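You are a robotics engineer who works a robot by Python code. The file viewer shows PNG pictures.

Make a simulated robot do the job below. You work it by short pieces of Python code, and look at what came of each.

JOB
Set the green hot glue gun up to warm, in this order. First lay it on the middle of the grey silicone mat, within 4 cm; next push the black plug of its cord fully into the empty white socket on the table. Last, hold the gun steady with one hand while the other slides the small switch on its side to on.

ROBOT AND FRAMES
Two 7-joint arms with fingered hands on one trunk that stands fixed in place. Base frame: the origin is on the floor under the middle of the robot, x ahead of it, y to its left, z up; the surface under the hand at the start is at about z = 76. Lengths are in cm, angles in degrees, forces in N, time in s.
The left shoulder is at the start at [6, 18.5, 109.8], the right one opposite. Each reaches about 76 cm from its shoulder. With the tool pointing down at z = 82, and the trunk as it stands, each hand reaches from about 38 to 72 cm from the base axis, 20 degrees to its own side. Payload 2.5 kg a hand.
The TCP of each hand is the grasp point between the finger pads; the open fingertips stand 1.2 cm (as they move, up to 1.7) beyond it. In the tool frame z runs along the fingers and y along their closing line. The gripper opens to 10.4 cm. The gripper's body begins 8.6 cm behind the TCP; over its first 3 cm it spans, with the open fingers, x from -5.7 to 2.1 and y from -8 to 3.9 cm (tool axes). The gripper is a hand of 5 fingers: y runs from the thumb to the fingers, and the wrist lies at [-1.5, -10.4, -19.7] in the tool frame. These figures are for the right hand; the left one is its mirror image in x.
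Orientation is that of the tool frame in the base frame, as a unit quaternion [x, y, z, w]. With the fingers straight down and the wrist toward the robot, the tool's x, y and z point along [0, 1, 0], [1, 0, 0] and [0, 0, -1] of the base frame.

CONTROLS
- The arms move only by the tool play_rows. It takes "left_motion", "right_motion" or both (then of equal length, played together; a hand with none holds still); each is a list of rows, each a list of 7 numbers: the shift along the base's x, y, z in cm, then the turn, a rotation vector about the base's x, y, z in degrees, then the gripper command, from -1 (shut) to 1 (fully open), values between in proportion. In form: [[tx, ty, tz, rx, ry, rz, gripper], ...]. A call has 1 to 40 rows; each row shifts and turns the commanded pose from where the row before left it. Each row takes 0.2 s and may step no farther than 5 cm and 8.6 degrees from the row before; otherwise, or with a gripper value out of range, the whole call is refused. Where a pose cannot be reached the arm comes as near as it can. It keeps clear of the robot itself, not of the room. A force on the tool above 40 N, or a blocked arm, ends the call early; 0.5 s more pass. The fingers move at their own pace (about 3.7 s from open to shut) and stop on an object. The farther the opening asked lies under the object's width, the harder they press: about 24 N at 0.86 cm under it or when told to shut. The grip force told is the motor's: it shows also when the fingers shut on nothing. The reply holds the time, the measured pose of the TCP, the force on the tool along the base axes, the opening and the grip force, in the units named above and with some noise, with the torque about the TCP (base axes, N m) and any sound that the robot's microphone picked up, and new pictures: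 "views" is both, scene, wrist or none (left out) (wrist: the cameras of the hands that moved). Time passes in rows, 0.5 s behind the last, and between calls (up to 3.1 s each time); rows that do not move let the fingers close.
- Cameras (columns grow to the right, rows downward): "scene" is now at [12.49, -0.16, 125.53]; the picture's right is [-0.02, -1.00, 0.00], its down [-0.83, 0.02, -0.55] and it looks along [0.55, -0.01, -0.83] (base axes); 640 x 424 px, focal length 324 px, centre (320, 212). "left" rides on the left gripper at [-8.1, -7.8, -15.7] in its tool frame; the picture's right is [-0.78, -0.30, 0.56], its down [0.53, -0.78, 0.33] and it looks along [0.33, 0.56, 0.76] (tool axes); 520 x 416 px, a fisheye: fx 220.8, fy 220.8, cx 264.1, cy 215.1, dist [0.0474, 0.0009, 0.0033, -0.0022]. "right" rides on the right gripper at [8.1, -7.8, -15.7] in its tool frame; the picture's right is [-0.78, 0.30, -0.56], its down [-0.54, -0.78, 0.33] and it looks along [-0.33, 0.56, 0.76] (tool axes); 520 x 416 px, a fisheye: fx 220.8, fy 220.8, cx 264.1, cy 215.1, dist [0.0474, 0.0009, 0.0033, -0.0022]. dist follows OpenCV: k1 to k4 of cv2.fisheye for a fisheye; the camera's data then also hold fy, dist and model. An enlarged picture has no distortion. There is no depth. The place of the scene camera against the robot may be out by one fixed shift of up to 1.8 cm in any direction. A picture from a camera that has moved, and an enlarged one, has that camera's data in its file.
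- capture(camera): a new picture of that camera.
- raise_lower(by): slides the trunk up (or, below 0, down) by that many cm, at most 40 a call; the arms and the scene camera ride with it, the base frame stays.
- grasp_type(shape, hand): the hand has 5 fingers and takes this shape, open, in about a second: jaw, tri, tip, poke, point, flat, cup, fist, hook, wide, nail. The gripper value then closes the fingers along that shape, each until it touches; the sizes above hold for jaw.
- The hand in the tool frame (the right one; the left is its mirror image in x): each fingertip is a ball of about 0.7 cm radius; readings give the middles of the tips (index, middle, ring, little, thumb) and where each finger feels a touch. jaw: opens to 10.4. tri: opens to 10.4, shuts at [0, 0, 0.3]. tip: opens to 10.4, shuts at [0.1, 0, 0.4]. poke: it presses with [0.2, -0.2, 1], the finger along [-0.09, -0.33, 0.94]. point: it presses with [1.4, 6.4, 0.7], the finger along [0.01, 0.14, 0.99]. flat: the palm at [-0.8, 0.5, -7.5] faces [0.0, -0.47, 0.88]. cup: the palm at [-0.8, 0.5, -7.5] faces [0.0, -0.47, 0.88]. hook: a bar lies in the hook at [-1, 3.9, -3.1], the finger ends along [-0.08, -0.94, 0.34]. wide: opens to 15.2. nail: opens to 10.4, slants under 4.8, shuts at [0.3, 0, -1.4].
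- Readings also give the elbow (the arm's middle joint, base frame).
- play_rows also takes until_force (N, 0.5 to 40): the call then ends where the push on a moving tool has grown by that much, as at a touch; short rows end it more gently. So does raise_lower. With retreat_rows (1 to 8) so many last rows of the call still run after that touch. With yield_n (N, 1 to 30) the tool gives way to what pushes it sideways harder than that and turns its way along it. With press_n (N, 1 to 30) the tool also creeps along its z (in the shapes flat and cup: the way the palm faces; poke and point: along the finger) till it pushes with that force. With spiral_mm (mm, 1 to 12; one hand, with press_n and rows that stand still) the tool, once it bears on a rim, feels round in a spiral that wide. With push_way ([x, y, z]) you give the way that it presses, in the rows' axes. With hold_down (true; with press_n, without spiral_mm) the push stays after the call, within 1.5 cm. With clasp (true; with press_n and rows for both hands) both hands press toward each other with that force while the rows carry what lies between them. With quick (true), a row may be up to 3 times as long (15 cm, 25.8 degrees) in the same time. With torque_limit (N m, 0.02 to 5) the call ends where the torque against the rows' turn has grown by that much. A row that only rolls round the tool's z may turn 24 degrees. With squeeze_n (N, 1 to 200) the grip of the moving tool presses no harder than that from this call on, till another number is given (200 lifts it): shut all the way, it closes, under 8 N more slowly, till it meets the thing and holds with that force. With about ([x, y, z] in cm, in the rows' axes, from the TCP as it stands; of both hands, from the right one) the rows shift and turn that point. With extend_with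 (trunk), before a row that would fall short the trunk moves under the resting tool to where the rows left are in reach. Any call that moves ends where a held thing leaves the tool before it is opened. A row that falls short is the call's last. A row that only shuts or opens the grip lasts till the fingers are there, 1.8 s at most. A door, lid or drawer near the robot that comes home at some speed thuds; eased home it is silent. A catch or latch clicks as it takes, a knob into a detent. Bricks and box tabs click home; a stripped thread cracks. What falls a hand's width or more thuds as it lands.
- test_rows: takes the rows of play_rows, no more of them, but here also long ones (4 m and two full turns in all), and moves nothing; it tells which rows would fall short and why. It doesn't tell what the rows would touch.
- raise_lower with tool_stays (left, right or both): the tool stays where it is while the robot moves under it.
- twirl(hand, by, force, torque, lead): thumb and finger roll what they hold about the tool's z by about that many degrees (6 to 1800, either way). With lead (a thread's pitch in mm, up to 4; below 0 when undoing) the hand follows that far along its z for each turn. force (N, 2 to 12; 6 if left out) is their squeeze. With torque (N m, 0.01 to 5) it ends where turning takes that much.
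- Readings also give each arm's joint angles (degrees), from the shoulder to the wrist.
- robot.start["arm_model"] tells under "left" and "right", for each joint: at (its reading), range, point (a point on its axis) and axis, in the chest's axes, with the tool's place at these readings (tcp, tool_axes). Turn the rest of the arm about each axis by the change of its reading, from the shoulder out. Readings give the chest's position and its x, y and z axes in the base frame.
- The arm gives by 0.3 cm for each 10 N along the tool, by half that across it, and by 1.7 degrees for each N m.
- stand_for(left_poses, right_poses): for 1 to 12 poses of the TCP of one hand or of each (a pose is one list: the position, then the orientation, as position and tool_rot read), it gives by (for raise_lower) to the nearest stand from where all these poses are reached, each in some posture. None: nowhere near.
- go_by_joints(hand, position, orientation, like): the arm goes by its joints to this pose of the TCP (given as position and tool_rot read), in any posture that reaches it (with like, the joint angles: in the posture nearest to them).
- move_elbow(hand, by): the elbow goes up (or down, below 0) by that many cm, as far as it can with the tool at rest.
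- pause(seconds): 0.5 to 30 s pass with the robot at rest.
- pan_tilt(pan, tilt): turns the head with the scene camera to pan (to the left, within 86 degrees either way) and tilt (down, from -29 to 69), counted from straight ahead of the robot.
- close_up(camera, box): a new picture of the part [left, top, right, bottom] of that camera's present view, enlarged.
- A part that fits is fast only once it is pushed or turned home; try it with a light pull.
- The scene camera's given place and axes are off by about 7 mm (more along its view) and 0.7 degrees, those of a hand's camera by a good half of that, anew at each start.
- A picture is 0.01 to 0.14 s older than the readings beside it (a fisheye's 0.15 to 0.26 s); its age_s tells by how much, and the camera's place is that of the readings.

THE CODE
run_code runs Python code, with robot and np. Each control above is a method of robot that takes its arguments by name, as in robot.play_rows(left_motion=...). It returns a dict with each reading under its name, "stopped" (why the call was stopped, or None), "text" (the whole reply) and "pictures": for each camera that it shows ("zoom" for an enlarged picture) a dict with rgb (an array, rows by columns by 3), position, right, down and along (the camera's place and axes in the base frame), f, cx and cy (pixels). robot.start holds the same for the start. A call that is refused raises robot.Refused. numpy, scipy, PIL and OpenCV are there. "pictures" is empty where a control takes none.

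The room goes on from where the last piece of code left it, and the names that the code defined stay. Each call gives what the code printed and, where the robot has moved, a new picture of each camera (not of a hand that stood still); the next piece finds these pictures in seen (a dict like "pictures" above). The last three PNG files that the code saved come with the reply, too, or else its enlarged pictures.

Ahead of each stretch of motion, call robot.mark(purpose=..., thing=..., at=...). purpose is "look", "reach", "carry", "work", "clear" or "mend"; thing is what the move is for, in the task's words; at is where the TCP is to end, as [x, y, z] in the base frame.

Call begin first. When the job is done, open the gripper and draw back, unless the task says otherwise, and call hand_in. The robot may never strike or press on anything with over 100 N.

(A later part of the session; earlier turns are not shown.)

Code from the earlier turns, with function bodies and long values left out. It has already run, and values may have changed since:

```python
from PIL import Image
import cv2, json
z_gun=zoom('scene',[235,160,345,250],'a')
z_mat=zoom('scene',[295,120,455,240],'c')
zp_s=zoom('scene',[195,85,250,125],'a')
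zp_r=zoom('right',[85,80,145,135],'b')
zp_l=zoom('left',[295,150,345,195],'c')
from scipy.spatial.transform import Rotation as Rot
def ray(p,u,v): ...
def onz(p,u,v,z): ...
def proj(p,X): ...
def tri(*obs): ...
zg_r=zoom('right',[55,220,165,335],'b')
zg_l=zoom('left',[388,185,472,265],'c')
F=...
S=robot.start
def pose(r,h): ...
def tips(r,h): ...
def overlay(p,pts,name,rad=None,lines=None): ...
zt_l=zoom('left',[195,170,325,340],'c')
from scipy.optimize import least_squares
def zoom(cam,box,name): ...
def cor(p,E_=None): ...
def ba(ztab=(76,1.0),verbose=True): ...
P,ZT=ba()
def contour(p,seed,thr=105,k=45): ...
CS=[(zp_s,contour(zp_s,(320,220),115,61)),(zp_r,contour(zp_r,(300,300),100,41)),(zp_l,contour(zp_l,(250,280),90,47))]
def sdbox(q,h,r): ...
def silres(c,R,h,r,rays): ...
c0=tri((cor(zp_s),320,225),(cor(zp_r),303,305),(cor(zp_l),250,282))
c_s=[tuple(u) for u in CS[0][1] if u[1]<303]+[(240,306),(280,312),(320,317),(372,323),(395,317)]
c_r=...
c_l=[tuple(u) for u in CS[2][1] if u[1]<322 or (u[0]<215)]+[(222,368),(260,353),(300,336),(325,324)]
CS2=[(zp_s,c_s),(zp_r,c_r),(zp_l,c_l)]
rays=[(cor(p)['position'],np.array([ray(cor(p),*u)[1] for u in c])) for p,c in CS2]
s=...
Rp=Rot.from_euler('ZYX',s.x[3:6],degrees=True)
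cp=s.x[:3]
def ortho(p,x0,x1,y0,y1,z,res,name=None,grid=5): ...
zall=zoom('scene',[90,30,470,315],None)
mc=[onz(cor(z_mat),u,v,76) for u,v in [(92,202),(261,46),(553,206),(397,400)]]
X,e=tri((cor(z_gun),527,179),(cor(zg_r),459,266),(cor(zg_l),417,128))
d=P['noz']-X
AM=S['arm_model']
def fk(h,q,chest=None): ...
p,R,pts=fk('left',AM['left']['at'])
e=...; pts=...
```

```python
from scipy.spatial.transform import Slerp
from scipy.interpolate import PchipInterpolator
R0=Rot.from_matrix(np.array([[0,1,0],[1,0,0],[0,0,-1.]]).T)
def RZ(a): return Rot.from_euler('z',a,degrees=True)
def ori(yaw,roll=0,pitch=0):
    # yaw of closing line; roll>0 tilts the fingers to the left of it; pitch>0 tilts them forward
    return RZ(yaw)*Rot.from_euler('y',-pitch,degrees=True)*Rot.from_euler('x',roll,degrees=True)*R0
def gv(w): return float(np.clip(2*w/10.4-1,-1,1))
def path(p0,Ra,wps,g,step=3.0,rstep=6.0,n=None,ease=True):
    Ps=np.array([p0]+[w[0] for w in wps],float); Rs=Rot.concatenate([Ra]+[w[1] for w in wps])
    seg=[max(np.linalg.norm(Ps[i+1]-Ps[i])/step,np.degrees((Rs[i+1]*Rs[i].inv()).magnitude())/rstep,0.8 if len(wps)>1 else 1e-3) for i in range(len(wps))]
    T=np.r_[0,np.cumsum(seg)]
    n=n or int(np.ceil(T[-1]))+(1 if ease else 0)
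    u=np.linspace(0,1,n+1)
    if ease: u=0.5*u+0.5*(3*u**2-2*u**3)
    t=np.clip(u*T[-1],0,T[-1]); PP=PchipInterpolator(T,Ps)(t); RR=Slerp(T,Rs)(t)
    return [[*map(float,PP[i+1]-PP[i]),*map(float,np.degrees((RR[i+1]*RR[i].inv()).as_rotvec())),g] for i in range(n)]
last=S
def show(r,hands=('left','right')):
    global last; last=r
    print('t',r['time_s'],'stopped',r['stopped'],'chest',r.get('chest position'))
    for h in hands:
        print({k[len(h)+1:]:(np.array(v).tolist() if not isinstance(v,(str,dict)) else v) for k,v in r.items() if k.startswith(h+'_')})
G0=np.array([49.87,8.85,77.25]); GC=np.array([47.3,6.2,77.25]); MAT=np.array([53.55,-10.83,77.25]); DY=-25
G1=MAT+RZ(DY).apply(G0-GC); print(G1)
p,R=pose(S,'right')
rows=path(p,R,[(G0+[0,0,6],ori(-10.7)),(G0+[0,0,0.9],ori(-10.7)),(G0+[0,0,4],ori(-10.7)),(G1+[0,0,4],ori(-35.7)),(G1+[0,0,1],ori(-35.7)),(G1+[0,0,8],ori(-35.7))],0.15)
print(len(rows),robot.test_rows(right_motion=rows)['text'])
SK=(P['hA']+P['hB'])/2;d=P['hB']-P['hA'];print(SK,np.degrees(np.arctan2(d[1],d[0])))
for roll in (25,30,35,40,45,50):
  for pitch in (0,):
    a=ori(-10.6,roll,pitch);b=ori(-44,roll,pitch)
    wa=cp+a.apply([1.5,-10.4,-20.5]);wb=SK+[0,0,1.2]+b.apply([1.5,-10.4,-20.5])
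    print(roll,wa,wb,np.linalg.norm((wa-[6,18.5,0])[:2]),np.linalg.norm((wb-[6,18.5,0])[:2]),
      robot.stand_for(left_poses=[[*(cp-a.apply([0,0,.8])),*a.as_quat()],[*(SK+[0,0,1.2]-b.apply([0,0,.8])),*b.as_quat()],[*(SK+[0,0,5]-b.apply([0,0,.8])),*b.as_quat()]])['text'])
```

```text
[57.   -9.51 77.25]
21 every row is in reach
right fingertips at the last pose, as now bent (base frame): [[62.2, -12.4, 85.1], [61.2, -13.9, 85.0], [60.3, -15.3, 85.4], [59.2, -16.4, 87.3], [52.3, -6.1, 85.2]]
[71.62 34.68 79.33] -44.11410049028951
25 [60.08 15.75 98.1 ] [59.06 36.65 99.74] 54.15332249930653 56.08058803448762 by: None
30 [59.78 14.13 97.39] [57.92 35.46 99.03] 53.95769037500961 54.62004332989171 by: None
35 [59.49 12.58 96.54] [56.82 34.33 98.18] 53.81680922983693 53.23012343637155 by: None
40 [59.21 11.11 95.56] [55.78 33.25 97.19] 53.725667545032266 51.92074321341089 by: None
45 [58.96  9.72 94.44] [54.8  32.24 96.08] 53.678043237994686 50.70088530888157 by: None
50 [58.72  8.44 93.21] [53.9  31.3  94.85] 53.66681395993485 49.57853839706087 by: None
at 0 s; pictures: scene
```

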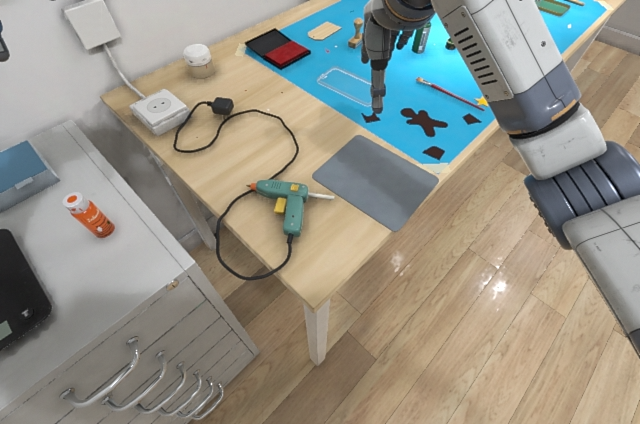

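```python
sc=cor(S['pictures']['scene']);lc=cor(S['pictures']['left']);rc=cor(S['pictures']['right'])
print('bottle base',tri((sc,104,229),(lc,313,311)))
print('bottle top',tri((sc,74,200),(cor(zt_l),358,418)))
print('cab corner',tri((sc,194,264),(lc,394,304)))
print('timer top',tri((sc,196,50),(lc,268,148),(rc,144,45)))
def ik(h,p,R,q0,chest,w=0.002,qref=None):
    lo,hi=np.array(AM[h]['range']).T; q0=np.clip(q0,lo+.01,hi-.01); qref=q0 if qref is None else qref
    def f(q):
        a,B,_=fk(h,q,chest); return np.r_[a-p,np.degrees(Rot.from_matrix(B@R.as_matrix().T).as_rotvec())*0.3,w*(q-qref)]
    s=least_squares(f,q0,bounds=(lo,hi)); return s.x,np.linalg.norm(s.fun[:6])
for roll,pitch in ((35,10),(38,8),(40,6),(40,8),(42,7),(45,7),(40,12),(30,15)):
    a=ori(-10.6,roll,pitch);b=ori(-44,roll,pitch)
    wa=cp+a.apply([1.5,-10.4,-20.5]);wb=SK+[0,0,1.2]+b.apply([1.5,-10.4,-20.5])
    print(roll,pitch,wa,wb,np.linalg.norm((wa-[6,18.5,0])[:2]).round(1),np.linalg.norm((wb-[6,18.5,0])[:2]).round(1),
      robot.stand_for(left_poses=[[*(cp-a.apply([0,0,.8])),*a.as_quat()],[*(SK+[0,0,1.2]-b.apply([0,0,.8])),*b.as_quat()],[*(SK+[0,0,5]-b.apply([0,0,.8])),*b.as_quat()]])['text'])
ch=[0,0,99.8]
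def sim(h,q,p,R,rows,ch,every=3):
    q=np.array(q,float);p=p.copy()
    for i,r in enumerate(rows):
        p=p+r[:3];R=Rot.from_rotvec(np.radians(r[3:6]))*R
        q,e=ik(h,p,R,q,ch)
        if i%every==0 or i==len(rows)-1: print(i,p,q.round(),round(e,2),'elbow',fk(h,q,ch)[2][3])
    return q
a=ori(-10.6,41,8);b=ori(-44,41,8)
p,R=pose(S,'left');p=p-[0,0,10]
rows=path(p,R,[(cp-a.apply([0,0,6]),a),(cp-a.apply([0,0,.8]),a),(cp+[0,0,5]-a.apply([0,0,.8]),a),(SK+[0,0,4.5]-b.apply([0,0,.8]),b),(SK+[0,0,1.2]-b.apply([0,0,.8]),b)],0)
sim('left',S['left_joint angles'],p,R,rows,ch)
p,R=pose(S,'right');p=p-[0,0,10]
rows=path(p,R,[(G0+[0,0,6],ori(-10.7)),(G0+[0,0,0.9],ori(-10.7)),(G0+[0,0,4],ori(-10.7)),(G1+[0,0,4],ori(-35.7)),(G1+[0,0,1],ori(-35.7)),(G1+[0,0,8],ori(-35.7))],0.15)
sim('right',S['right_joint angles'],p,R,rows,ch)
```

```text
bottle base (array([43.16, 38.58, 74.89]), [0.16, 0.16])
bottle top (array([43.63, 39.53, 82.86]), [0.19, 0.19])
cab corner (array([36.65, 21.5 , 73.91]), [0.17, 0.17])
timer top (array([88.2 , 29.17, 82.19]), [0.03, 0.09, 0.08])
35 10 [56.63 13.11 94.47] [54.73 36.35 96.1 ] 50.9 51.9 by: None
38 8 [57.09 12.1  94.35] [54.55 35.25 95.99] 51.5 51.4 by: None
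40 6 [57.56 11.42 94.38] [54.57 34.42 96.01] 52.0 51.1 by: None
40 8 [57.03 11.51 93.95] [54.19 34.79 95.58] 51.5 50.9 by: None
42 7 [57.24 10.89 93.74] [54.01 34.16 95.37] 51.8 50.5 by: None
45 7 [57.17 10.06 93.06] [53.5 33.5 94.7] 51.9 49.8 by: None
40 12 [56.03 11.7  93.03] [53.45 35.5  94.67] 50.5 50.4 by: None
30 15 [55.42 14.95 94.07] [54.73 38.54 95.71] 49.5 52.7 by: None
0 [47.4  26.14 98.94] [  79.   47.  -30.  100.   60. -114.   28.] 0.0 elbow [25.01 37.69 97.94]
3 [54.95 21.4  96.31] [  82.   35.  -43.   89.   45. -105.   24.] 0.0 elbow [28.94 32.79 98.24]
6 [62.81 18.23 91.9 ] [ 83.  22. -55.  71.  32. -90.  20.] 0.0 elbow [31.54 27.3  98.04]
9 [68.79 17.29 85.95] [ 82.  11. -65.  50.  20. -73.  18.] 0.0 elbow [32.66 22.05 96.71]
12 [71.47 20.52 80.16] [ 78.   8. -69.  35.  15. -58.  18.] 0.0 elbow [32.55 20.37 94.84]
15 [71.39 24.57 84.48] [ 78.  24. -65.  53.  27. -55.   2.] 0.0 elbow [31.09 27.68 95.46]
18 [71.21 33.54 84.44] [ 76.  37. -59.  48.  60. -40. -42.] 0.0 elbow [28.19 33.37 95.37]
21 [71.19 34.36 81.12] [ 72.  36. -55.  43.  70. -37. -59.] 0.0 elbow [27.97 33.19 93.93]
0 [53.92 -5.14 86.35] [  66.   12.  -41.   92.   28. -106.   43.] 0.0 elbow [ 30.93 -23.01  90.27]
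3 [51.31  3.9  85.64] [  68.   -2.  -49.   86.   21. -110.   55.] 0.0 elbow [ 31.41 -16.16  90.78]
6 [49.87  8.85 83.26] [  67.  -11.  -54.   79.   15. -110.   65.] 0.0 elbow [ 30.56 -11.86  90.54]
9 [50.07  8.33 81.25] [  64.  -10.  -55.   79.   13. -109.   67.] 0.0 elbow [ 30.21 -12.2   89.46]
12 [54.68 -3.54 81.25] [  64.    4.  -48.   82.   13. -110.   66.] 0.0 elbow [ 30.82 -18.88  89.  ]
15 [57.   -9.51 79.64] [  63.    9.  -46.   77.   12. -108.   68.] 0.0 elbow [ 30.56 -21.23  88.74]
18 [57.   -9.51 82.06] [  66.    8.  -45.   77.   13. -110.   67.] 0.0 elbow [ 31.11 -21.02  90.01]
19 [57.   -9.51 85.25] [  70.    8.  -44.   76.   14. -113.   65.] 0.0 elbow [ 31.79 -20.65  91.84]
at 0 s; pictures: scene
```

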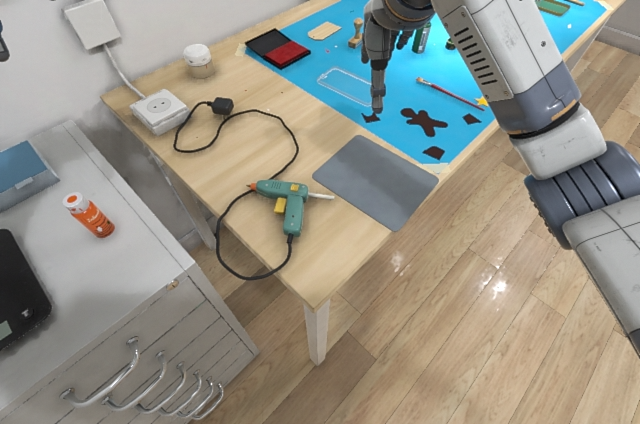

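```python
p,R=pose(S,'left')
print(robot.stand_for(left_poses=[[55,20,80,*R.as_quat()]]))
for roll,pitch in ((41,8),(40,12),(40,16),(40,20),(35,25)):
    a=ori(-10.6,roll,pitch);b=ori(-44,roll,pitch);U=np.array([0,0,12])
    print(roll,pitch,[robot.stand_for(left_poses=[[*x,*r.as_quat()]])['text'] for x,r in ((cp-a.apply([0,0,.8]),a),(SK+[0,0,1.2]-b.apply([0,0,.8]),b))])
    rows=path(p,R,[(U+cp-a.apply([0,0,6]),a),(U+cp-a.apply([0,0,.8]),a),(U+cp+[0,0,5]-a.apply([0,0,.8]),a),(U+SK+[0,0,4.5]-b.apply([0,0,.8]),b),(U+SK+[0,0,1.2]-b.apply([0,0,.8]),b)],0)
    print(len(rows),robot.test_rows(left_motion=rows)['text'])
```

```text
{'stopped': None, 'text': 'by: 0.0', 'by': 0.0, 'pictures': {}}
41 8 ['by: None', 'by: None']
22 every row is in reach
left fingertips at the last pose, as now bent (base frame): [[75.2, 30.0, 93.4], [76.1, 31.1, 94.4], [76.8, 31.9, 95.8], [76.2, 32.2, 98.2], [67.1, 38.4, 92.2]]
40 12 ['by: None', 'by: None']
22 every row is in reach
left fingertips at the last pose, as now bent (base frame): [[75.2, 30.1, 93.8], [76.1, 31.2, 94.8], [76.6, 32.1, 96.2], [76.0, 32.6, 98.5], [67.2, 38.4, 91.8]]
40 16 ['by: -20.0', 'by: -10.0']
22 every row is in reach
left fingertips at the last pose, as now bent (base frame): [[75.1, 30.2, 94.2], [75.9, 31.3, 95.2], [76.4, 32.2, 96.6], [75.7, 32.9, 98.8], [67.2, 38.3, 91.4]]
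40 20 ['by: -20.0', 'by: -10.0']
21 every row is in reach
left fingertips at the last pose, as now bent (base frame): [[75.0, 30.3, 94.6], [75.8, 31.4, 95.6], [76.2, 32.5, 96.9], [75.4, 33.2, 99.1], [67.3, 38.3, 91.0]]
35 25 ['by: -20.0', 'by: -20.0']
21 every row is in reach
left fingertips at the last pose, as now bent (base frame): [[74.9, 30.4, 95.1], [75.7, 31.7, 96.0], [76.2, 32.8, 97.2], [75.3, 33.8, 99.2], [67.4, 38.2, 90.5]]
at 0 s; pictures: scene
```

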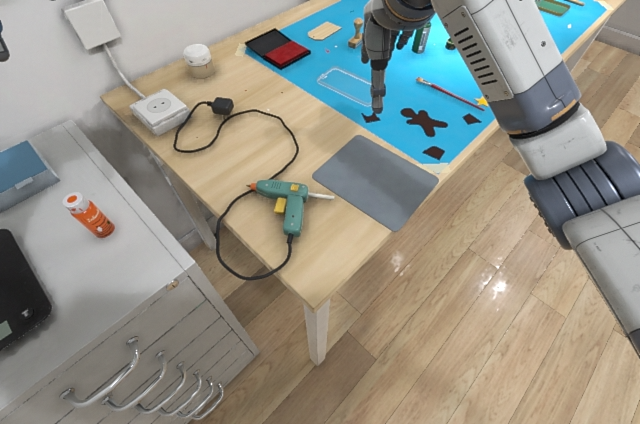

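```python
robot.mark(purpose='reach',thing='green hot glue gun',at=[49.9,8.9,78.1])
r=robot.grasp_type(shape='tri',hand='right'); show(r,['right'])
p,R=pose(r,'right')
rows=path(p,R,[(G0+[0.3,-1,8],ori(-10)),(G0+[0,0,4.5],ori(-10.7))],gv(6.0))
r=robot.play_rows(right_motion=rows); show(r,['right'])
z1=zoom('right',[150,170,330,350],'a')
z2=zoom('scene',[235,140,345,240],'b')
```

```text
t 0.9 stopped None chest [0.0, -0.02, 109.81]
{'position': [54.67, -7.73, 96.38], 'tool_rot': [0.707, 0.707, 0.0, 0.0], 'wrist_force': [0.9, -0.1, -0.3], 'moment': [0.03, -0.02, -0.02], 'opening': 10.18, 'gripper_force': 0.0, 'shape': 'tri', 'fingertips': [[0.85, 5.75, 0.38], [-0.85, 5.86, 0.42], [-2.57, -0.78, -5.02], [-3.67, -0.82, -5.62], [0.08, -5.87, 0.22]], 'joint angles': [65.5, 16.0, -39.3, 91.2, 30.2, -103.6, 39.2], 'elbow': [30.44, -24.68, 100.28]}
t 3.2 stopped None chest [-0.1, -0.12, 109.72]
{'position': [50.01, 8.99, 81.96], 'tool_rot': [0.77, 0.639, -0.002, 0.002], 'wrist_force': [-0.1, 0.1, 0.6], 'moment': [0.01, 0.0, -0.03], 'opening': 5.84, 'gripper_force': 0.1, 'shape': 'tri', 'fingertips': [[0.91, 3.65, 0.4], [-0.9, 3.69, 0.4], [-2.54, -0.68, -5.5], [-3.62, -0.8, -6.07], [0.0, -3.77, 0.29]], 'joint angles': [67.8, -2.7, -79.0, 76.0, 28.5, -92.2, 83.2], 'elbow': [31.13, -15.31, 99.96]}
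at 3 s; pictures: scene, right, a.png, b.png
```

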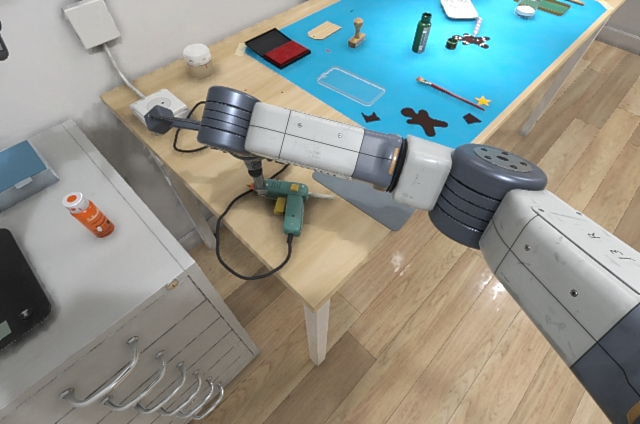

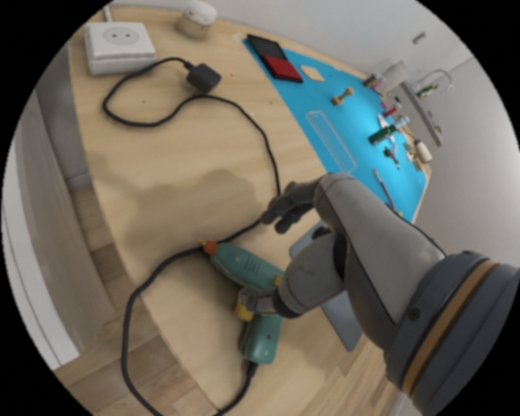

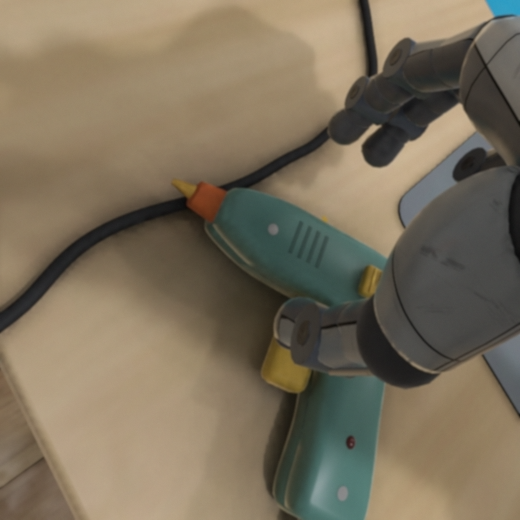

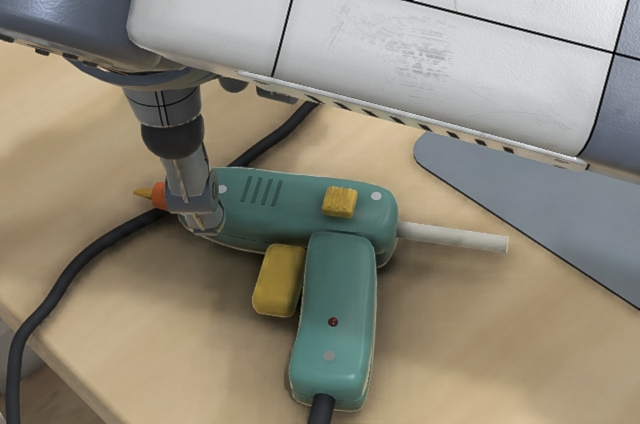

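```python
for n in ('scrF','led','scrH','noz'): print(n,proj(cor(z1),P[n]))
z3=zoom('right',[95,20,145,60],'a')
z4=zoom('right',[175,52,230,105],'b')
for n in ('hA','hB','sA','sB'): print(n,proj(cor(z3),P[n]))
z5=zoom('left',[380,170,470,260],None); overlay(cor(z5),tips(r,'right')[[0,1,4]],'c',0.7)
```

```text
scrF [276.61 226.03]
led [355.9  439.32]
scrH [348.64 490.6 ]
noz [175.59 178.69]
hA [241.19 238.13]
hB [349.02 274.77]
sA [17.06 45.26]
sB [361.99 181.75]
at 3 s; pictures: a.png, b.png, c.png
```

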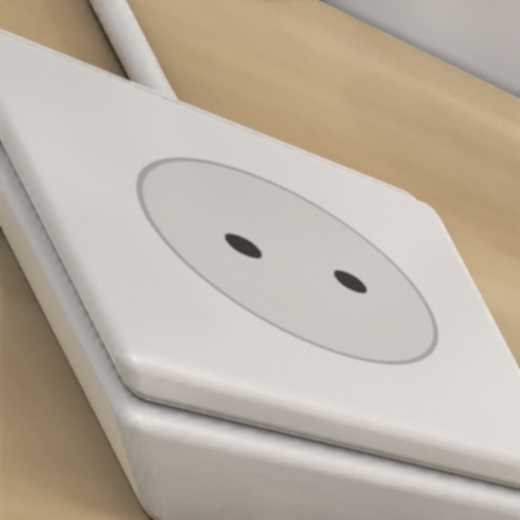

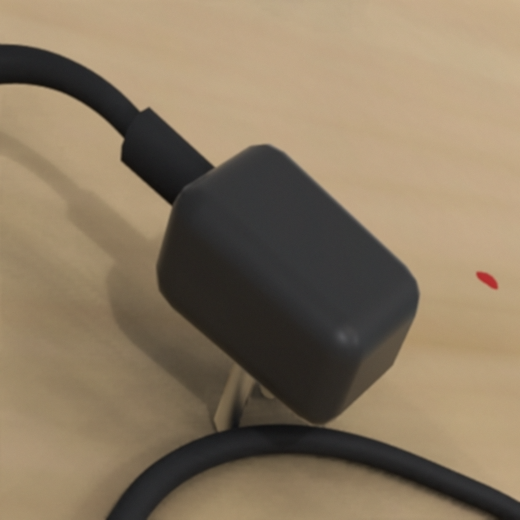

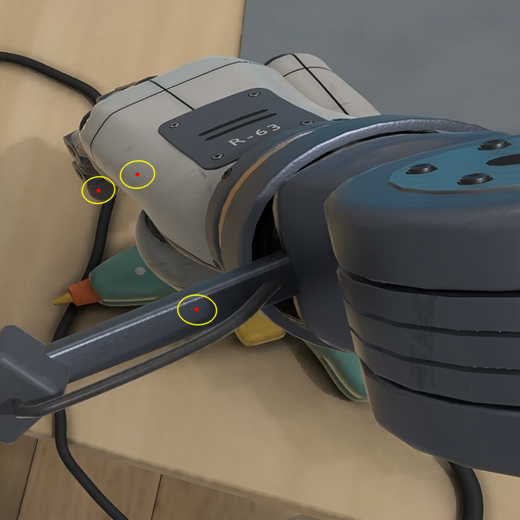

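```python
F['scrF'].append((z1,273,230));F['led'].append((z1,351,442));F['scrH'].append((z1,342.5,494));F['noz'].append((z1,173,182))
F['hA'].append((z3,243.5,246));F['hB'].append((z3,350,282));F['red'].append((z4,487,280))
P,ZT=ba()
print(onz(cor(z4),222,420,76.1),onz(cor(z4),267,388,76.1))
print('trigger corners',[onz(cor(z1),u,v,77.7) for u,v in [(268,370),(302,385)]], 'cord',[onz(cor(z1),u,v,76.2) for u,v in [(240,183),(290,158),(322,140)]])
print(tips(r,'right'))
```

```text
{'scene': array([-0.6 ,  0.24,  0.71,  0.32, -0.18, -0.44]), 'right': array([-0.14, -0.08,  0.09, -0.41, -0.36,  0.02]), 'left': array([-0.23,  0.09,  0.15, -0.22,  0.63, -0.08])} table 75.53062820269182 cost 13.211813357041482
scrF [49.81  9.68 78.38] [0.01, 0.02, 0.02, 0.03]
scrR [49.4   3.   78.39] [0.03, 0.03, 0.0]
scrH [41.34  4.74 78.41] [0.04, 0.03, 0.0, 0.05]
led [42.96  4.63 78.37] [0.02, 0.01, 0.02, 0.02]
noz [50.74 13.76 77.08] [0.03, 0.02, 0.02, 0.01]
sw [48.88  4.52 78.89] [0.04, 0.06, 0.03]
hA [70.83 35.33 79.17] [0.01, 0.03, 0.03, 0.04]
hB [72.21 34.   79.13] [0.02, 0.03, 0.02, 0.03]
red [81.53 17.71 75.54] [0.01, 0.01, 0.01]
dot [66.95 19.23 75.6 ] [0.02, 0.02, 0.02]
sA [73.17 40.59 78.22] [0.01, 0.01, 0.01]
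sB [77.37 36.29 78.22] [0.02, 0.02, 0.01]
c1 [ 69.4  -10.59  75.89] [0.02, 0.03, 0.02]
c2 [ 70.35 -13.84  75.81] [0.03, 0.05, 0.03]
c3 [ 57.97 -24.48  75.93] [0.02, 0.02]
c4 [ 60.25 -21.4   75.82] [0.03, 0.03]
c5 [ 68.68 -33.08  75.88] [0.02, 0.02]
brush [ 73.08 -37.99  75.99] [0.05, 0.05]
[70.33 21.25 76.1 ] [72.02 20.82 76.1 ]
trigger corners [array([44.84,  8.36, 77.7 ]), array([44.56,  6.79, 77.7 ])] cord [array([51.99, 10.74, 76.2 ]), array([54.04,  8.62, 76.2 ]), array([55.64,  7.09, 76.2 ])]
[[53.76  9.21 81.56]
 [53.47  7.42 81.57]
 [48.88  6.65 87.47]
 [48.56  5.61 88.05]
 [46.3   9.68 81.67]]
at 3 s; pictures: none, as the robot has not moved
```

```python
G0=np.array([49.78,8.7,77.7])
p,R=pose(last,'right')
rows=path(p,R,[(G0,ori(-10.7))],gv(6.0),step=1.5)
r=robot.play_rows(right_motion=rows,until_force=8); show(r,['right'])
z1=zoom('right',[190,170,330,310],'a')
if r['stopped'] is None:
    r=robot.play_rows(right_motion=[[0,0,0,0,0,0,-1]]*2); show(r,['right']); print(r['text'])
    z2=zoom('right',[190,170,330,310],'b')
    z3=zoom('scene',[235,150,335,225],'c')
```

```text
t 5.4 stopped None chest [0.04, -0.07, 109.8]
{'position': [49.64, 8.37, 77.57], 'tool_rot': [0.769, 0.639, 0.002, -0.002], 'wrist_force': [0.3, -0.1, 0.0], 'moment': [0.0, -0.01, -0.02], 'opening': 5.84, 'gripper_force': 0.1, 'shape': 'tri', 'fingertips': [[0.89, 3.64, 0.39], [-0.9, 3.69, 0.4], [-2.54, -0.68, -5.5], [-3.62, -0.8, -6.07], [0.0, -3.77, 0.29]], 'joint angles': [65.6, -1.5, -85.1, 74.3, 28.1, -85.9, 87.5], 'elbow': [30.52, -15.84, 99.08]}
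t 7.7 stopped None chest [0.05, -0.07, 109.8]
Traceback (most recent call last):
  File "code18", line 8, in <module>
    r=robot.play_rows(right_motion=[[0,0,0,0,0,0,-1]]*2); show(r,['right']); print(r['text'])
                                                          ~~~~^^^^^^^^^^^^^
  File "code12", line 24, in show
    print({k[len(h)+1:]:(np.array(v).tolist() if not isinstance(v,(str,dict)) else v) for k,v in r.items() if k.startswith(h+'_')})
                         ~~~~~~~~^^^
ValueError: setting an array element with a sequence. The requested array has an inhomogeneous shape after 1 dimensions. The detected shape was (5,) + inhomogeneous part.
at 8 s; pictures: scene, right, a.png
```

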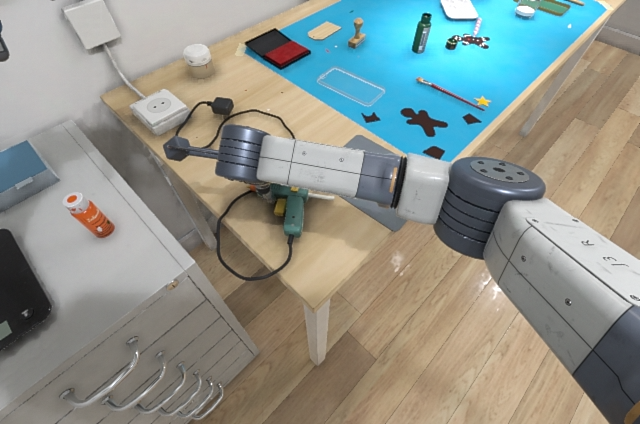

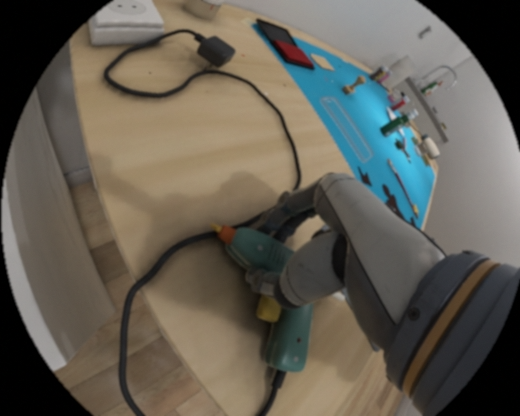

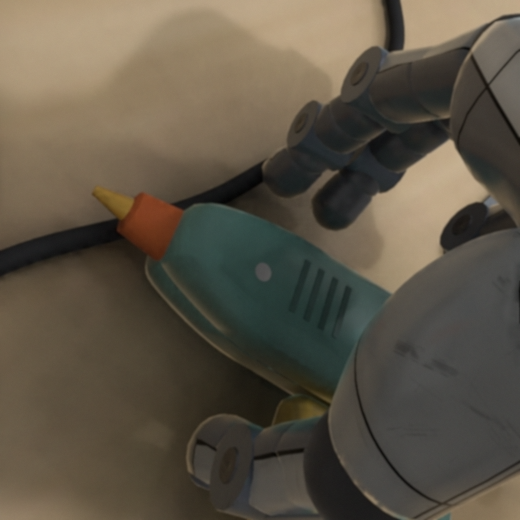

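```python
def show(r,hands=('left','right')):
    global last; last=r
    other=[h for h in ('left','right') if h not in hands]
    print('stopped:',r['stopped']); print('\n'.join(l for l in r['text'].split('\n') if not any(l.startswith(h+'_') for h in other) and not l.startswith(('chest axes','head','trunk travel'))))
show(r,['right'])
z2=zoom('right',[205,190,325,330],'b')
z3=zoom('scene',[235,160,335,235],'c')
```

```text
stopped: None
time_s: 7.7
right_position: [49.64, 8.36, 77.54]
right_tool_rot: [0.769, 0.639, 0.002, -0.002]
right_wrist_force: [1.2, 0.3, 0.8]
right_mean force: [0.23, 0.0, 0.12]
right_moment: [0.0, -0.02, 0.01]
right_opening: 2.19
right_gripper_force: 24.1
right_shape: tri
right_fingertips: [[0.8, 1.79, 0.38], [-0.93, 1.86, 0.25], [-2.49, -0.74, -6.09], [-3.62, -0.79, -6.75], [-0.01, -2.02, 0.28]]
right_touch: [[0.72, 1.32, 0.36], [-0.9, 1.45, 0.28], -, -, [-0.02, -1.53, 0.22]]
right_joint angles: [65.5, -1.5, -85.1, 74.3, 28.1, -85.9, 87.5]
right_elbow: [30.52, -15.84, 99.08]
right joints allow a turn about the tool's z of: [30.0, -110.0]
chest position: [0.05, -0.07, 109.8]
at 8 s; pictures: b.png, c.png
```

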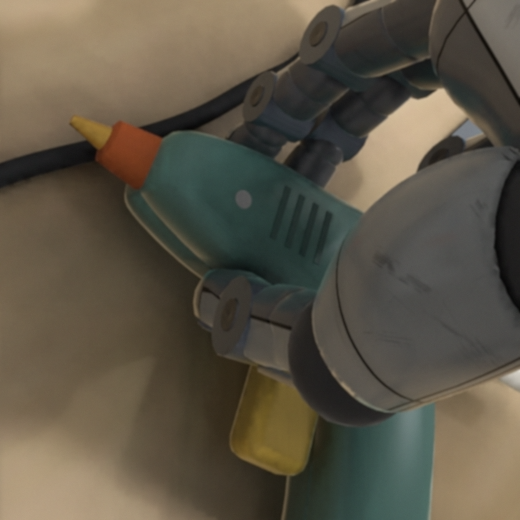

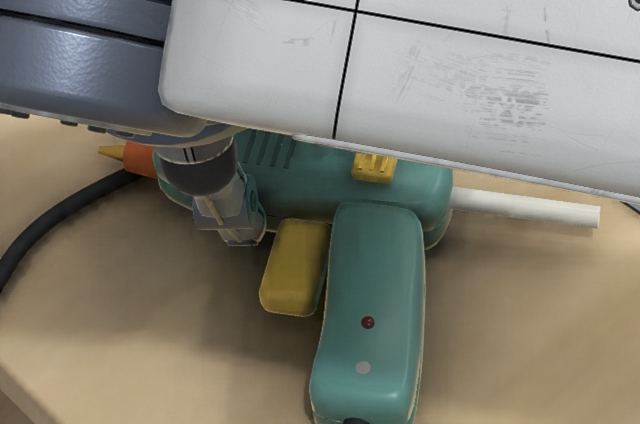

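```python
Gp=np.array([49.64,8.36,77.55])
G1=MAT+RZ(DY).apply(Gp-np.array([47.2,6.2,77.25])); print(G1)
robot.mark(purpose='carry',thing='green hot glue gun',at=[float(G1[0]),float(G1[1]),77.8])
p,R=pose(last,'right')
rows=path(p,R,[(Gp+[0,0,2],R),(Gp+[0.3,-0.8,3.8],ori(-12))],-1,step=1.2)
r=robot.play_rows(right_motion=rows); show(r,['right'])
CMD={'right':(Gp+[0.3,-0.8,3.8],ori(-12))}
z2=zoom('right',[190,200,350,400],'b')
z3=zoom('scene',[205,150,355,290],'c')
```

```text
[56.67 -9.9  77.55]
stopped: None
time_s: 9.1
right_position: [49.98, 7.71, 81.37]
right_tool_rot: [0.777, 0.629, 0.0, -0.001]
right_wrist_force: [0.2, 0.3, -1.2]
right_moment: [0.06, -0.08, -0.01]
right_opening: 2.17
right_gripper_force: 24.3
right_shape: tri
right_fingertips: [[0.8, 1.79, 0.38], [-0.93, 1.86, 0.25], [-2.49, -0.48, -6.57], [-3.72, -0.53, -7.1], [-0.01, -2.02, 0.28]]
right_touch: [[0.73, 1.41, 0.32], [-0.93, 1.36, 0.2], -, -, [0.0, -1.5, 0.32]]
right_joint angles: [68.8, -0.4, -81.4, 77.4, 30.6, -91.2, 86.0]
right_elbow: [31.32, -16.59, 100.71]
right joints allow a turn about the tool's z of: [40.0, -120.0]
chest position: [0.05, -0.06, 109.8]
at 9 s; pictures: scene, right, b.png, c.png
```

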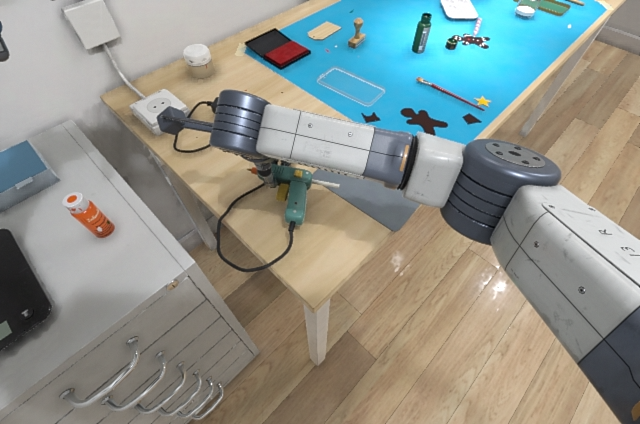

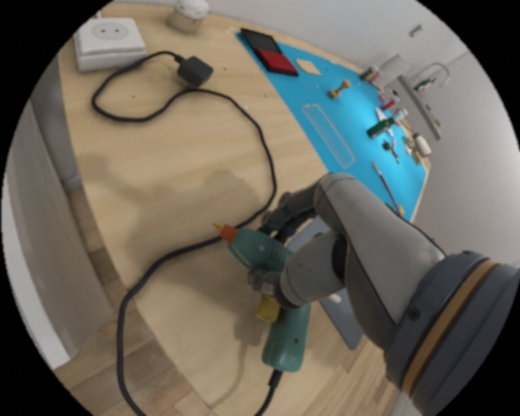

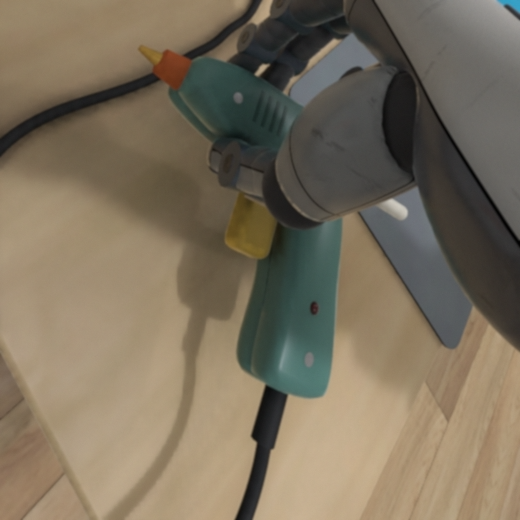

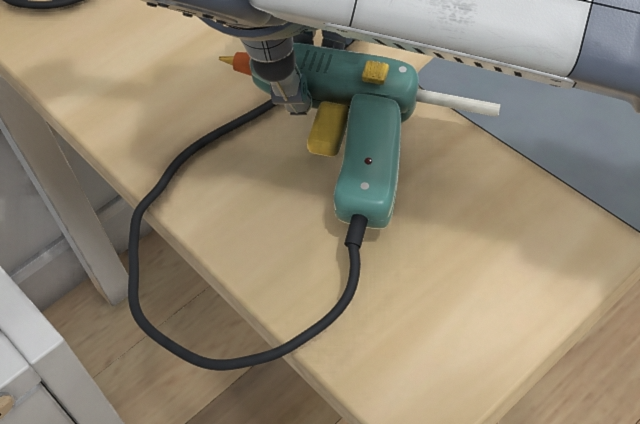

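```python
def adv(c,rows):
    p,R=c; p=np.array(p,float)
    for x in rows: p=p+x[:3]; R=Rot.from_rotvec(np.radians(x[3:6]))*R
    return p,R
def go(h,wps,g,step=3.0,rstep=6.0,hold=0,quiet=False,ease=True,**kw):
    global last
    rows=path(*CMD[h],wps,g,step,rstep,ease=ease)+[[0,0,0,0,0,0,g]]*hold
    r=robot.play_rows(**{h+'_motion':rows},**kw); last=r
    CMD[h]=adv(CMD[h],rows) if r['stopped'] is None and 'press_n' not in kw else pose(r,h)
    if not quiet or r['stopped']: show(r,[h])
    return r
r=go('right',[(G1+[-0.5,1.3,3.6],ori(-34)),(G1+[0,0,1.2],ori(-35.7))],-1,step=2.2,quiet=True)
if r['stopped'] is None:
    r=go('right',[(G1+[0,0,-0.1],ori(-35.7))],-1,step=0.25,ease=False,until_force=3.5)
z2=zoom('right',[150,160,370,410],'b')
z3=zoom('scene',[300,120,450,240],'c')
```

```text
stopped: stopped in row 6 (right hand): the force on the tool changed by as much as was asked; the commanded pose now lies on the row's line, as far along as the tool got
time_s: 13.8
right_position: [56.83, -9.85, 77.73]
right_tool_rot: [0.891, 0.454, -0.002, 0.002]
right_wrist_force: [-1.0, 0.7, 0.1]
right_moment: [0.02, 0.02, 0.04]
right_opening: 2.17
right_gripper_force: 23.6
right_shape: tri
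right_fingertips: [[0.83, 1.7, 0.37], [-0.93, 1.86, 0.25], [-2.49, -0.48, -6.57], [-3.72, -0.53, -7.1], [-0.01, -2.02, 0.28]]
right_touch: [[0.74, 1.31, 0.39], [-0.86, 1.41, 0.23], -, -, [-0.05, -1.49, 0.31]]
right_joint angles: [66.0, 16.5, -77.9, 71.3, 29.5, -87.1, 90.6]
right_elbow: [30.34, -24.22, 99.46]
right joints allow a turn about the tool's z of: [40.0, -120.0]
chest position: [0.09, 0.01, 109.76]
stopped in row 6 (right hand): the force on the tool changed by as much as was asked; the commanded pose now lies on the row's line, as far along as the tool got
at 14 s; pictures: scene, right, b.png, c.png
```

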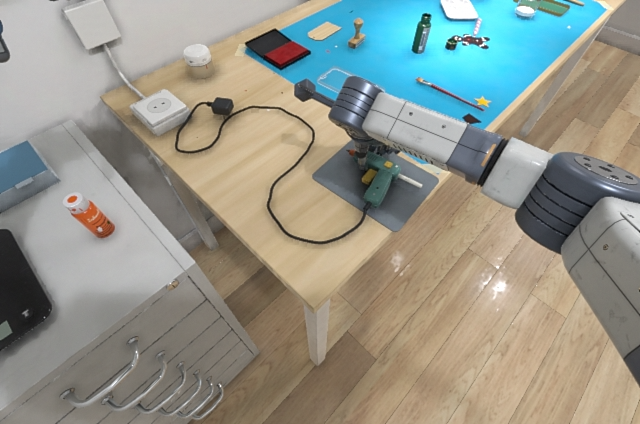

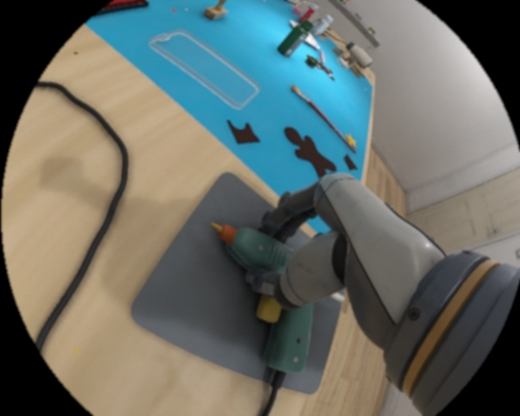

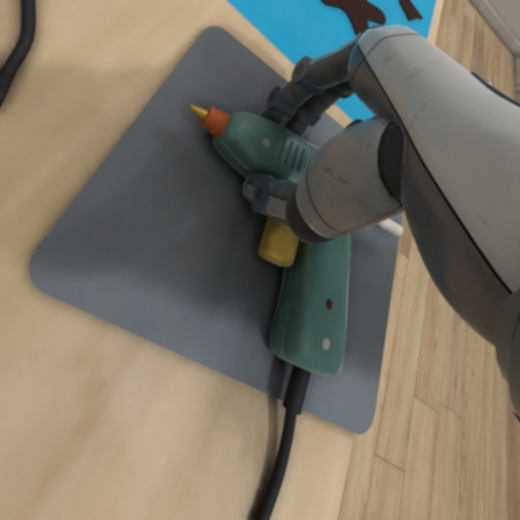

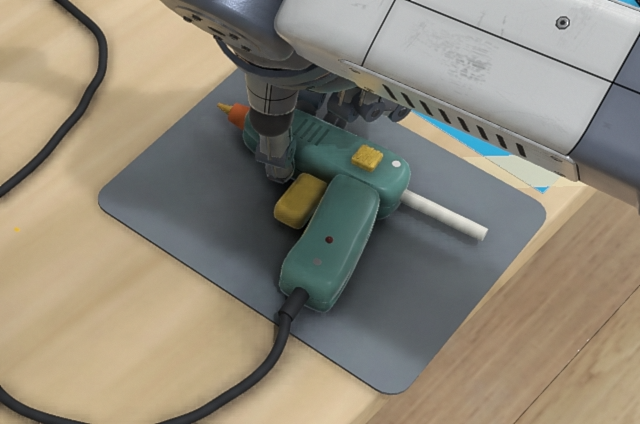

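```python
A=np.array([np.cos(np.radians(54.3)),np.sin(np.radians(54.3)),0]); B=np.array([A[1],-A[0],0])
SW=G1-3.95*A; SW[2]=79.5; U=np.array([0,0,12])
CMD['left']=pose(S,'left')
for yaw,roll,pitch in ((54,0,10),(45,8,10),(35,12,10)):
    Rr=ori(yaw,roll,pitch); off=Rr.apply([1.4,6.4,0])
    wait=SW-9*A+[0,0,7]-off
    rr=path(*CMD['right'],[(G1+[0,0,4],ori(-35.7)),(wait,Rr),(wait+U,Rr),(U+SW-2*A-off,Rr),(U+SW-0.3*A-off,Rr)],0)
    rl=path(*CMD['left'],[(U+G1+[3,30,8],ori(-30,0)),(U+G1+0.8*A+[0,0,5],ori(-35.7,-5)),(U+G1+0.8*A+[0,0,.3],ori(-35.7,-5))],0)
    print(yaw,wait,len(rr),robot.test_rows(right_motion=rr)['text'])
    def squash(rows,k):
        out=[]
        for i in range(0,len(rows),k):
            p,R=adv((np.zeros(3),Rot.identity()),rows[i:i+k]); out.append([*map(float,p),*map(float,np.degrees(R.as_rotvec())),rows[i][6]])
        return out
    a=squash(rr,2);b=squash(rl,2);Z=[0,0,0,0,0,0,0]
    print(len(a)+len(b),robot.test_rows(right_motion=a+[Z]*len(b),left_motion=[Z]*len(a)+b)['text'])
```

```text
54 [ 46.55 -26.34  85.39] 26 every row is in reach
right fingertips at the last pose, as now bent (base frame): [[51.9, -17.3, 90.2], [53.4, -18.1, 90.4], [52.7, -21.9, 96.7], [53.5, -22.8, 97.1], [50.4, -20.7, 89.7]]
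23 every row is in reach
left fingertips at the last pose, as now bent (base frame): [[61.5, -13.2, 89.7], [62.6, -11.9, 89.4], [63.7, -10.5, 89.7], [64.4, -9.0, 91.5], [52.4, -5.9, 89.7]]
right fingertips at the last pose, as now bent (base frame): [[51.9, -17.3, 90.2], [53.4, -18.1, 90.4], [52.7, -21.9, 96.7], [53.5, -22.8, 97.1], [50.4, -20.7, 89.7]]
45 [ 45.66 -25.83  85.2 ] 25 every row is in reach
right fingertips at the last pose, as now bent (base frame): [[51.3, -16.8, 90.1], [52.6, -17.9, 90.0], [52.1, -22.1, 96.0], [52.8, -23.1, 96.3], [49.3, -20.0, 89.5]]
23 every row is in reach
left fingertips at the last pose, as now bent (base frame): [[61.5, -13.2, 89.7], [62.6, -11.9, 89.4], [63.7, -10.5, 89.7], [64.4, -9.0, 91.5], [52.4, -5.9, 89.7]]
right fingertips at the last pose, as now bent (base frame): [[51.3, -16.8, 90.1], [52.6, -17.9, 90.0], [52.1, -22.1, 96.0], [52.8, -23.1, 96.3], [49.3, -20.0, 89.5]]
35 [ 44.78 -25.13  85.1 ] 23 every row is in reach
right fingertips at the last pose, as now bent (base frame): [[50.7, -16.2, 90.1], [51.9, -17.5, 89.9], [50.9, -21.9, 95.7], [51.4, -23.1, 95.9], [48.2, -19.0, 89.4]]
22 every row is in reach
left fingertips at the last pose, as now bent (base frame): [[61.5, -13.2, 89.7], [62.6, -11.9, 89.4], [63.7, -10.5, 89.7], [64.4, -9.0, 91.5], [52.4, -5.9, 89.7]]
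right fingertips at the last pose, as now bent (base frame): [[50.7, -16.3, 90.1], [51.9, -17.5, 89.9], [50.8, -21.9, 95.7], [51.4, -23.1, 95.9], [48.2, -19.0, 89.4]]
at 14 s; pictures: scene
```

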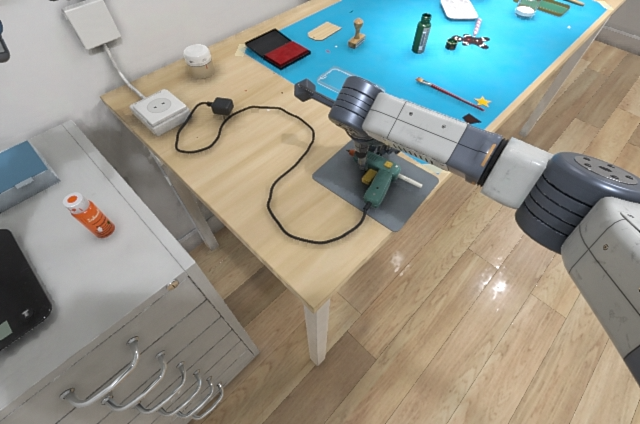

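```python
WAIT=np.array([46,-26,87.]);RW=ori(45,8,10)
robot.mark(purpose='clear',thing='green hot glue gun',at=WAIT.tolist())
r=robot.play_rows(right_motion=[[0,0,0,0,0,0,gv(5.0)]]); print(r['right_opening'],r['stopped'],r.get('right_touch'))
CMD['right']=(np.array([56.67,-9.9,77.73]),ori(-35.7))
r=go('right',[(G1+[0,0,4.5],ori(-35.7)),(G1+[-2,-3.5,8],ori(-18,2,2)),(WAIT,RW)],gv(5.0),step=3,rstep=6.5)
zg2=zoom('scene',[300,120,450,240],'a')
zp2=zoom('scene',[195,85,250,125],'b')
zg2l=zoom('left',[425,125,515,200],'c')
```

```text
5.08 None None
stopped: None
time_s: 19.0
right_position: [46.18, -25.8, 86.99]
right_tool_rot: [0.378, 0.919, 0.106, -0.029]
right_wrist_force: [0.4, -0.1, 0.4]
right_moment: [0.02, 0.0, 0.0]
right_opening: 5.08
right_gripper_force: 0.1
right_shape: tri
right_fingertips: [[0.78, 3.24, 0.39], [-0.88, 3.18, 0.34], [-2.49, -0.68, -5.61], [-3.6, -0.82, -6.14], [-0.02, -3.26, 0.34]]
right_joint angles: [57.3, 74.8, -61.8, 93.6, 115.7, -50.9, -38.9]
right_elbow: [14.14, -44.38, 105.75]
right joints allow a turn about the tool's z of: [200.0, -130.0]
chest position: [-0.07, -0.03, 109.9]
at 19 s; pictures: scene, right, a.png, b.png, c.png
```

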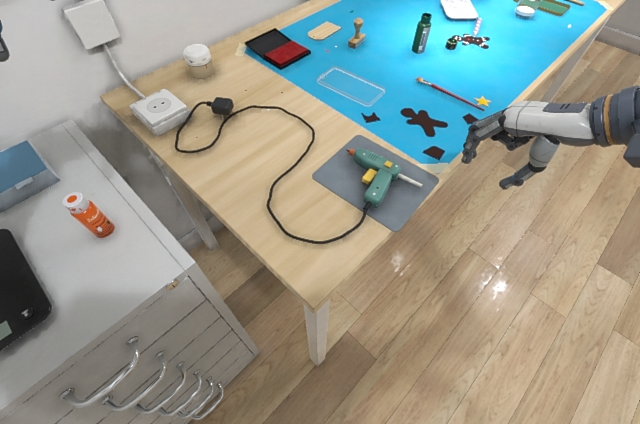

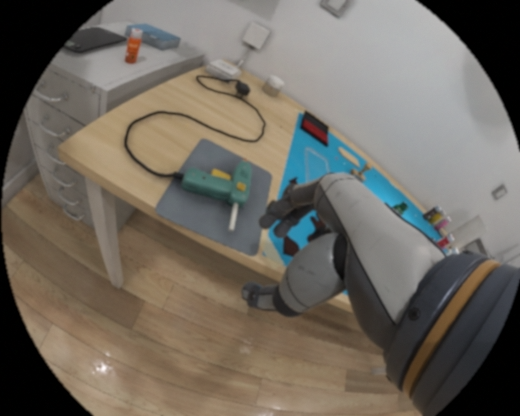

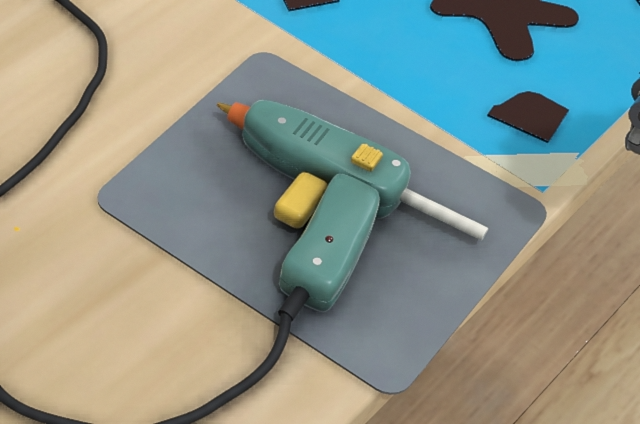

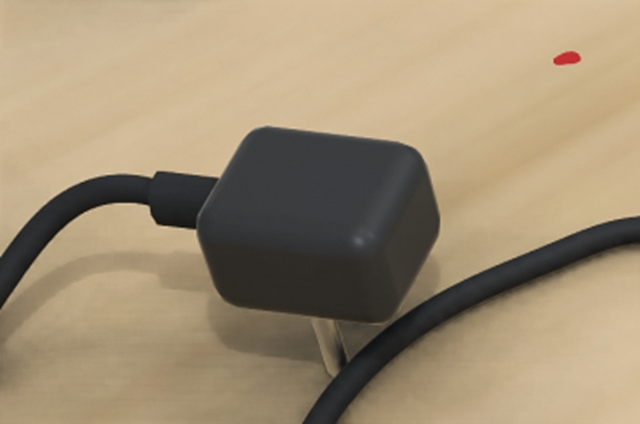

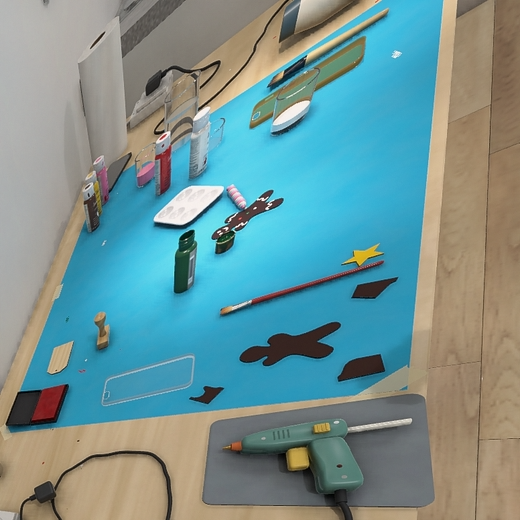

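```python
zg3s=zoom('scene',[338,140,428,212],'a')
zg3r=zoom('right',[178,150,262,232],'b')
zg3l=zoom('left',[440,138,490,190],'c')
```

```text
at 19 s; pictures: a.png, b.png, c.png
```

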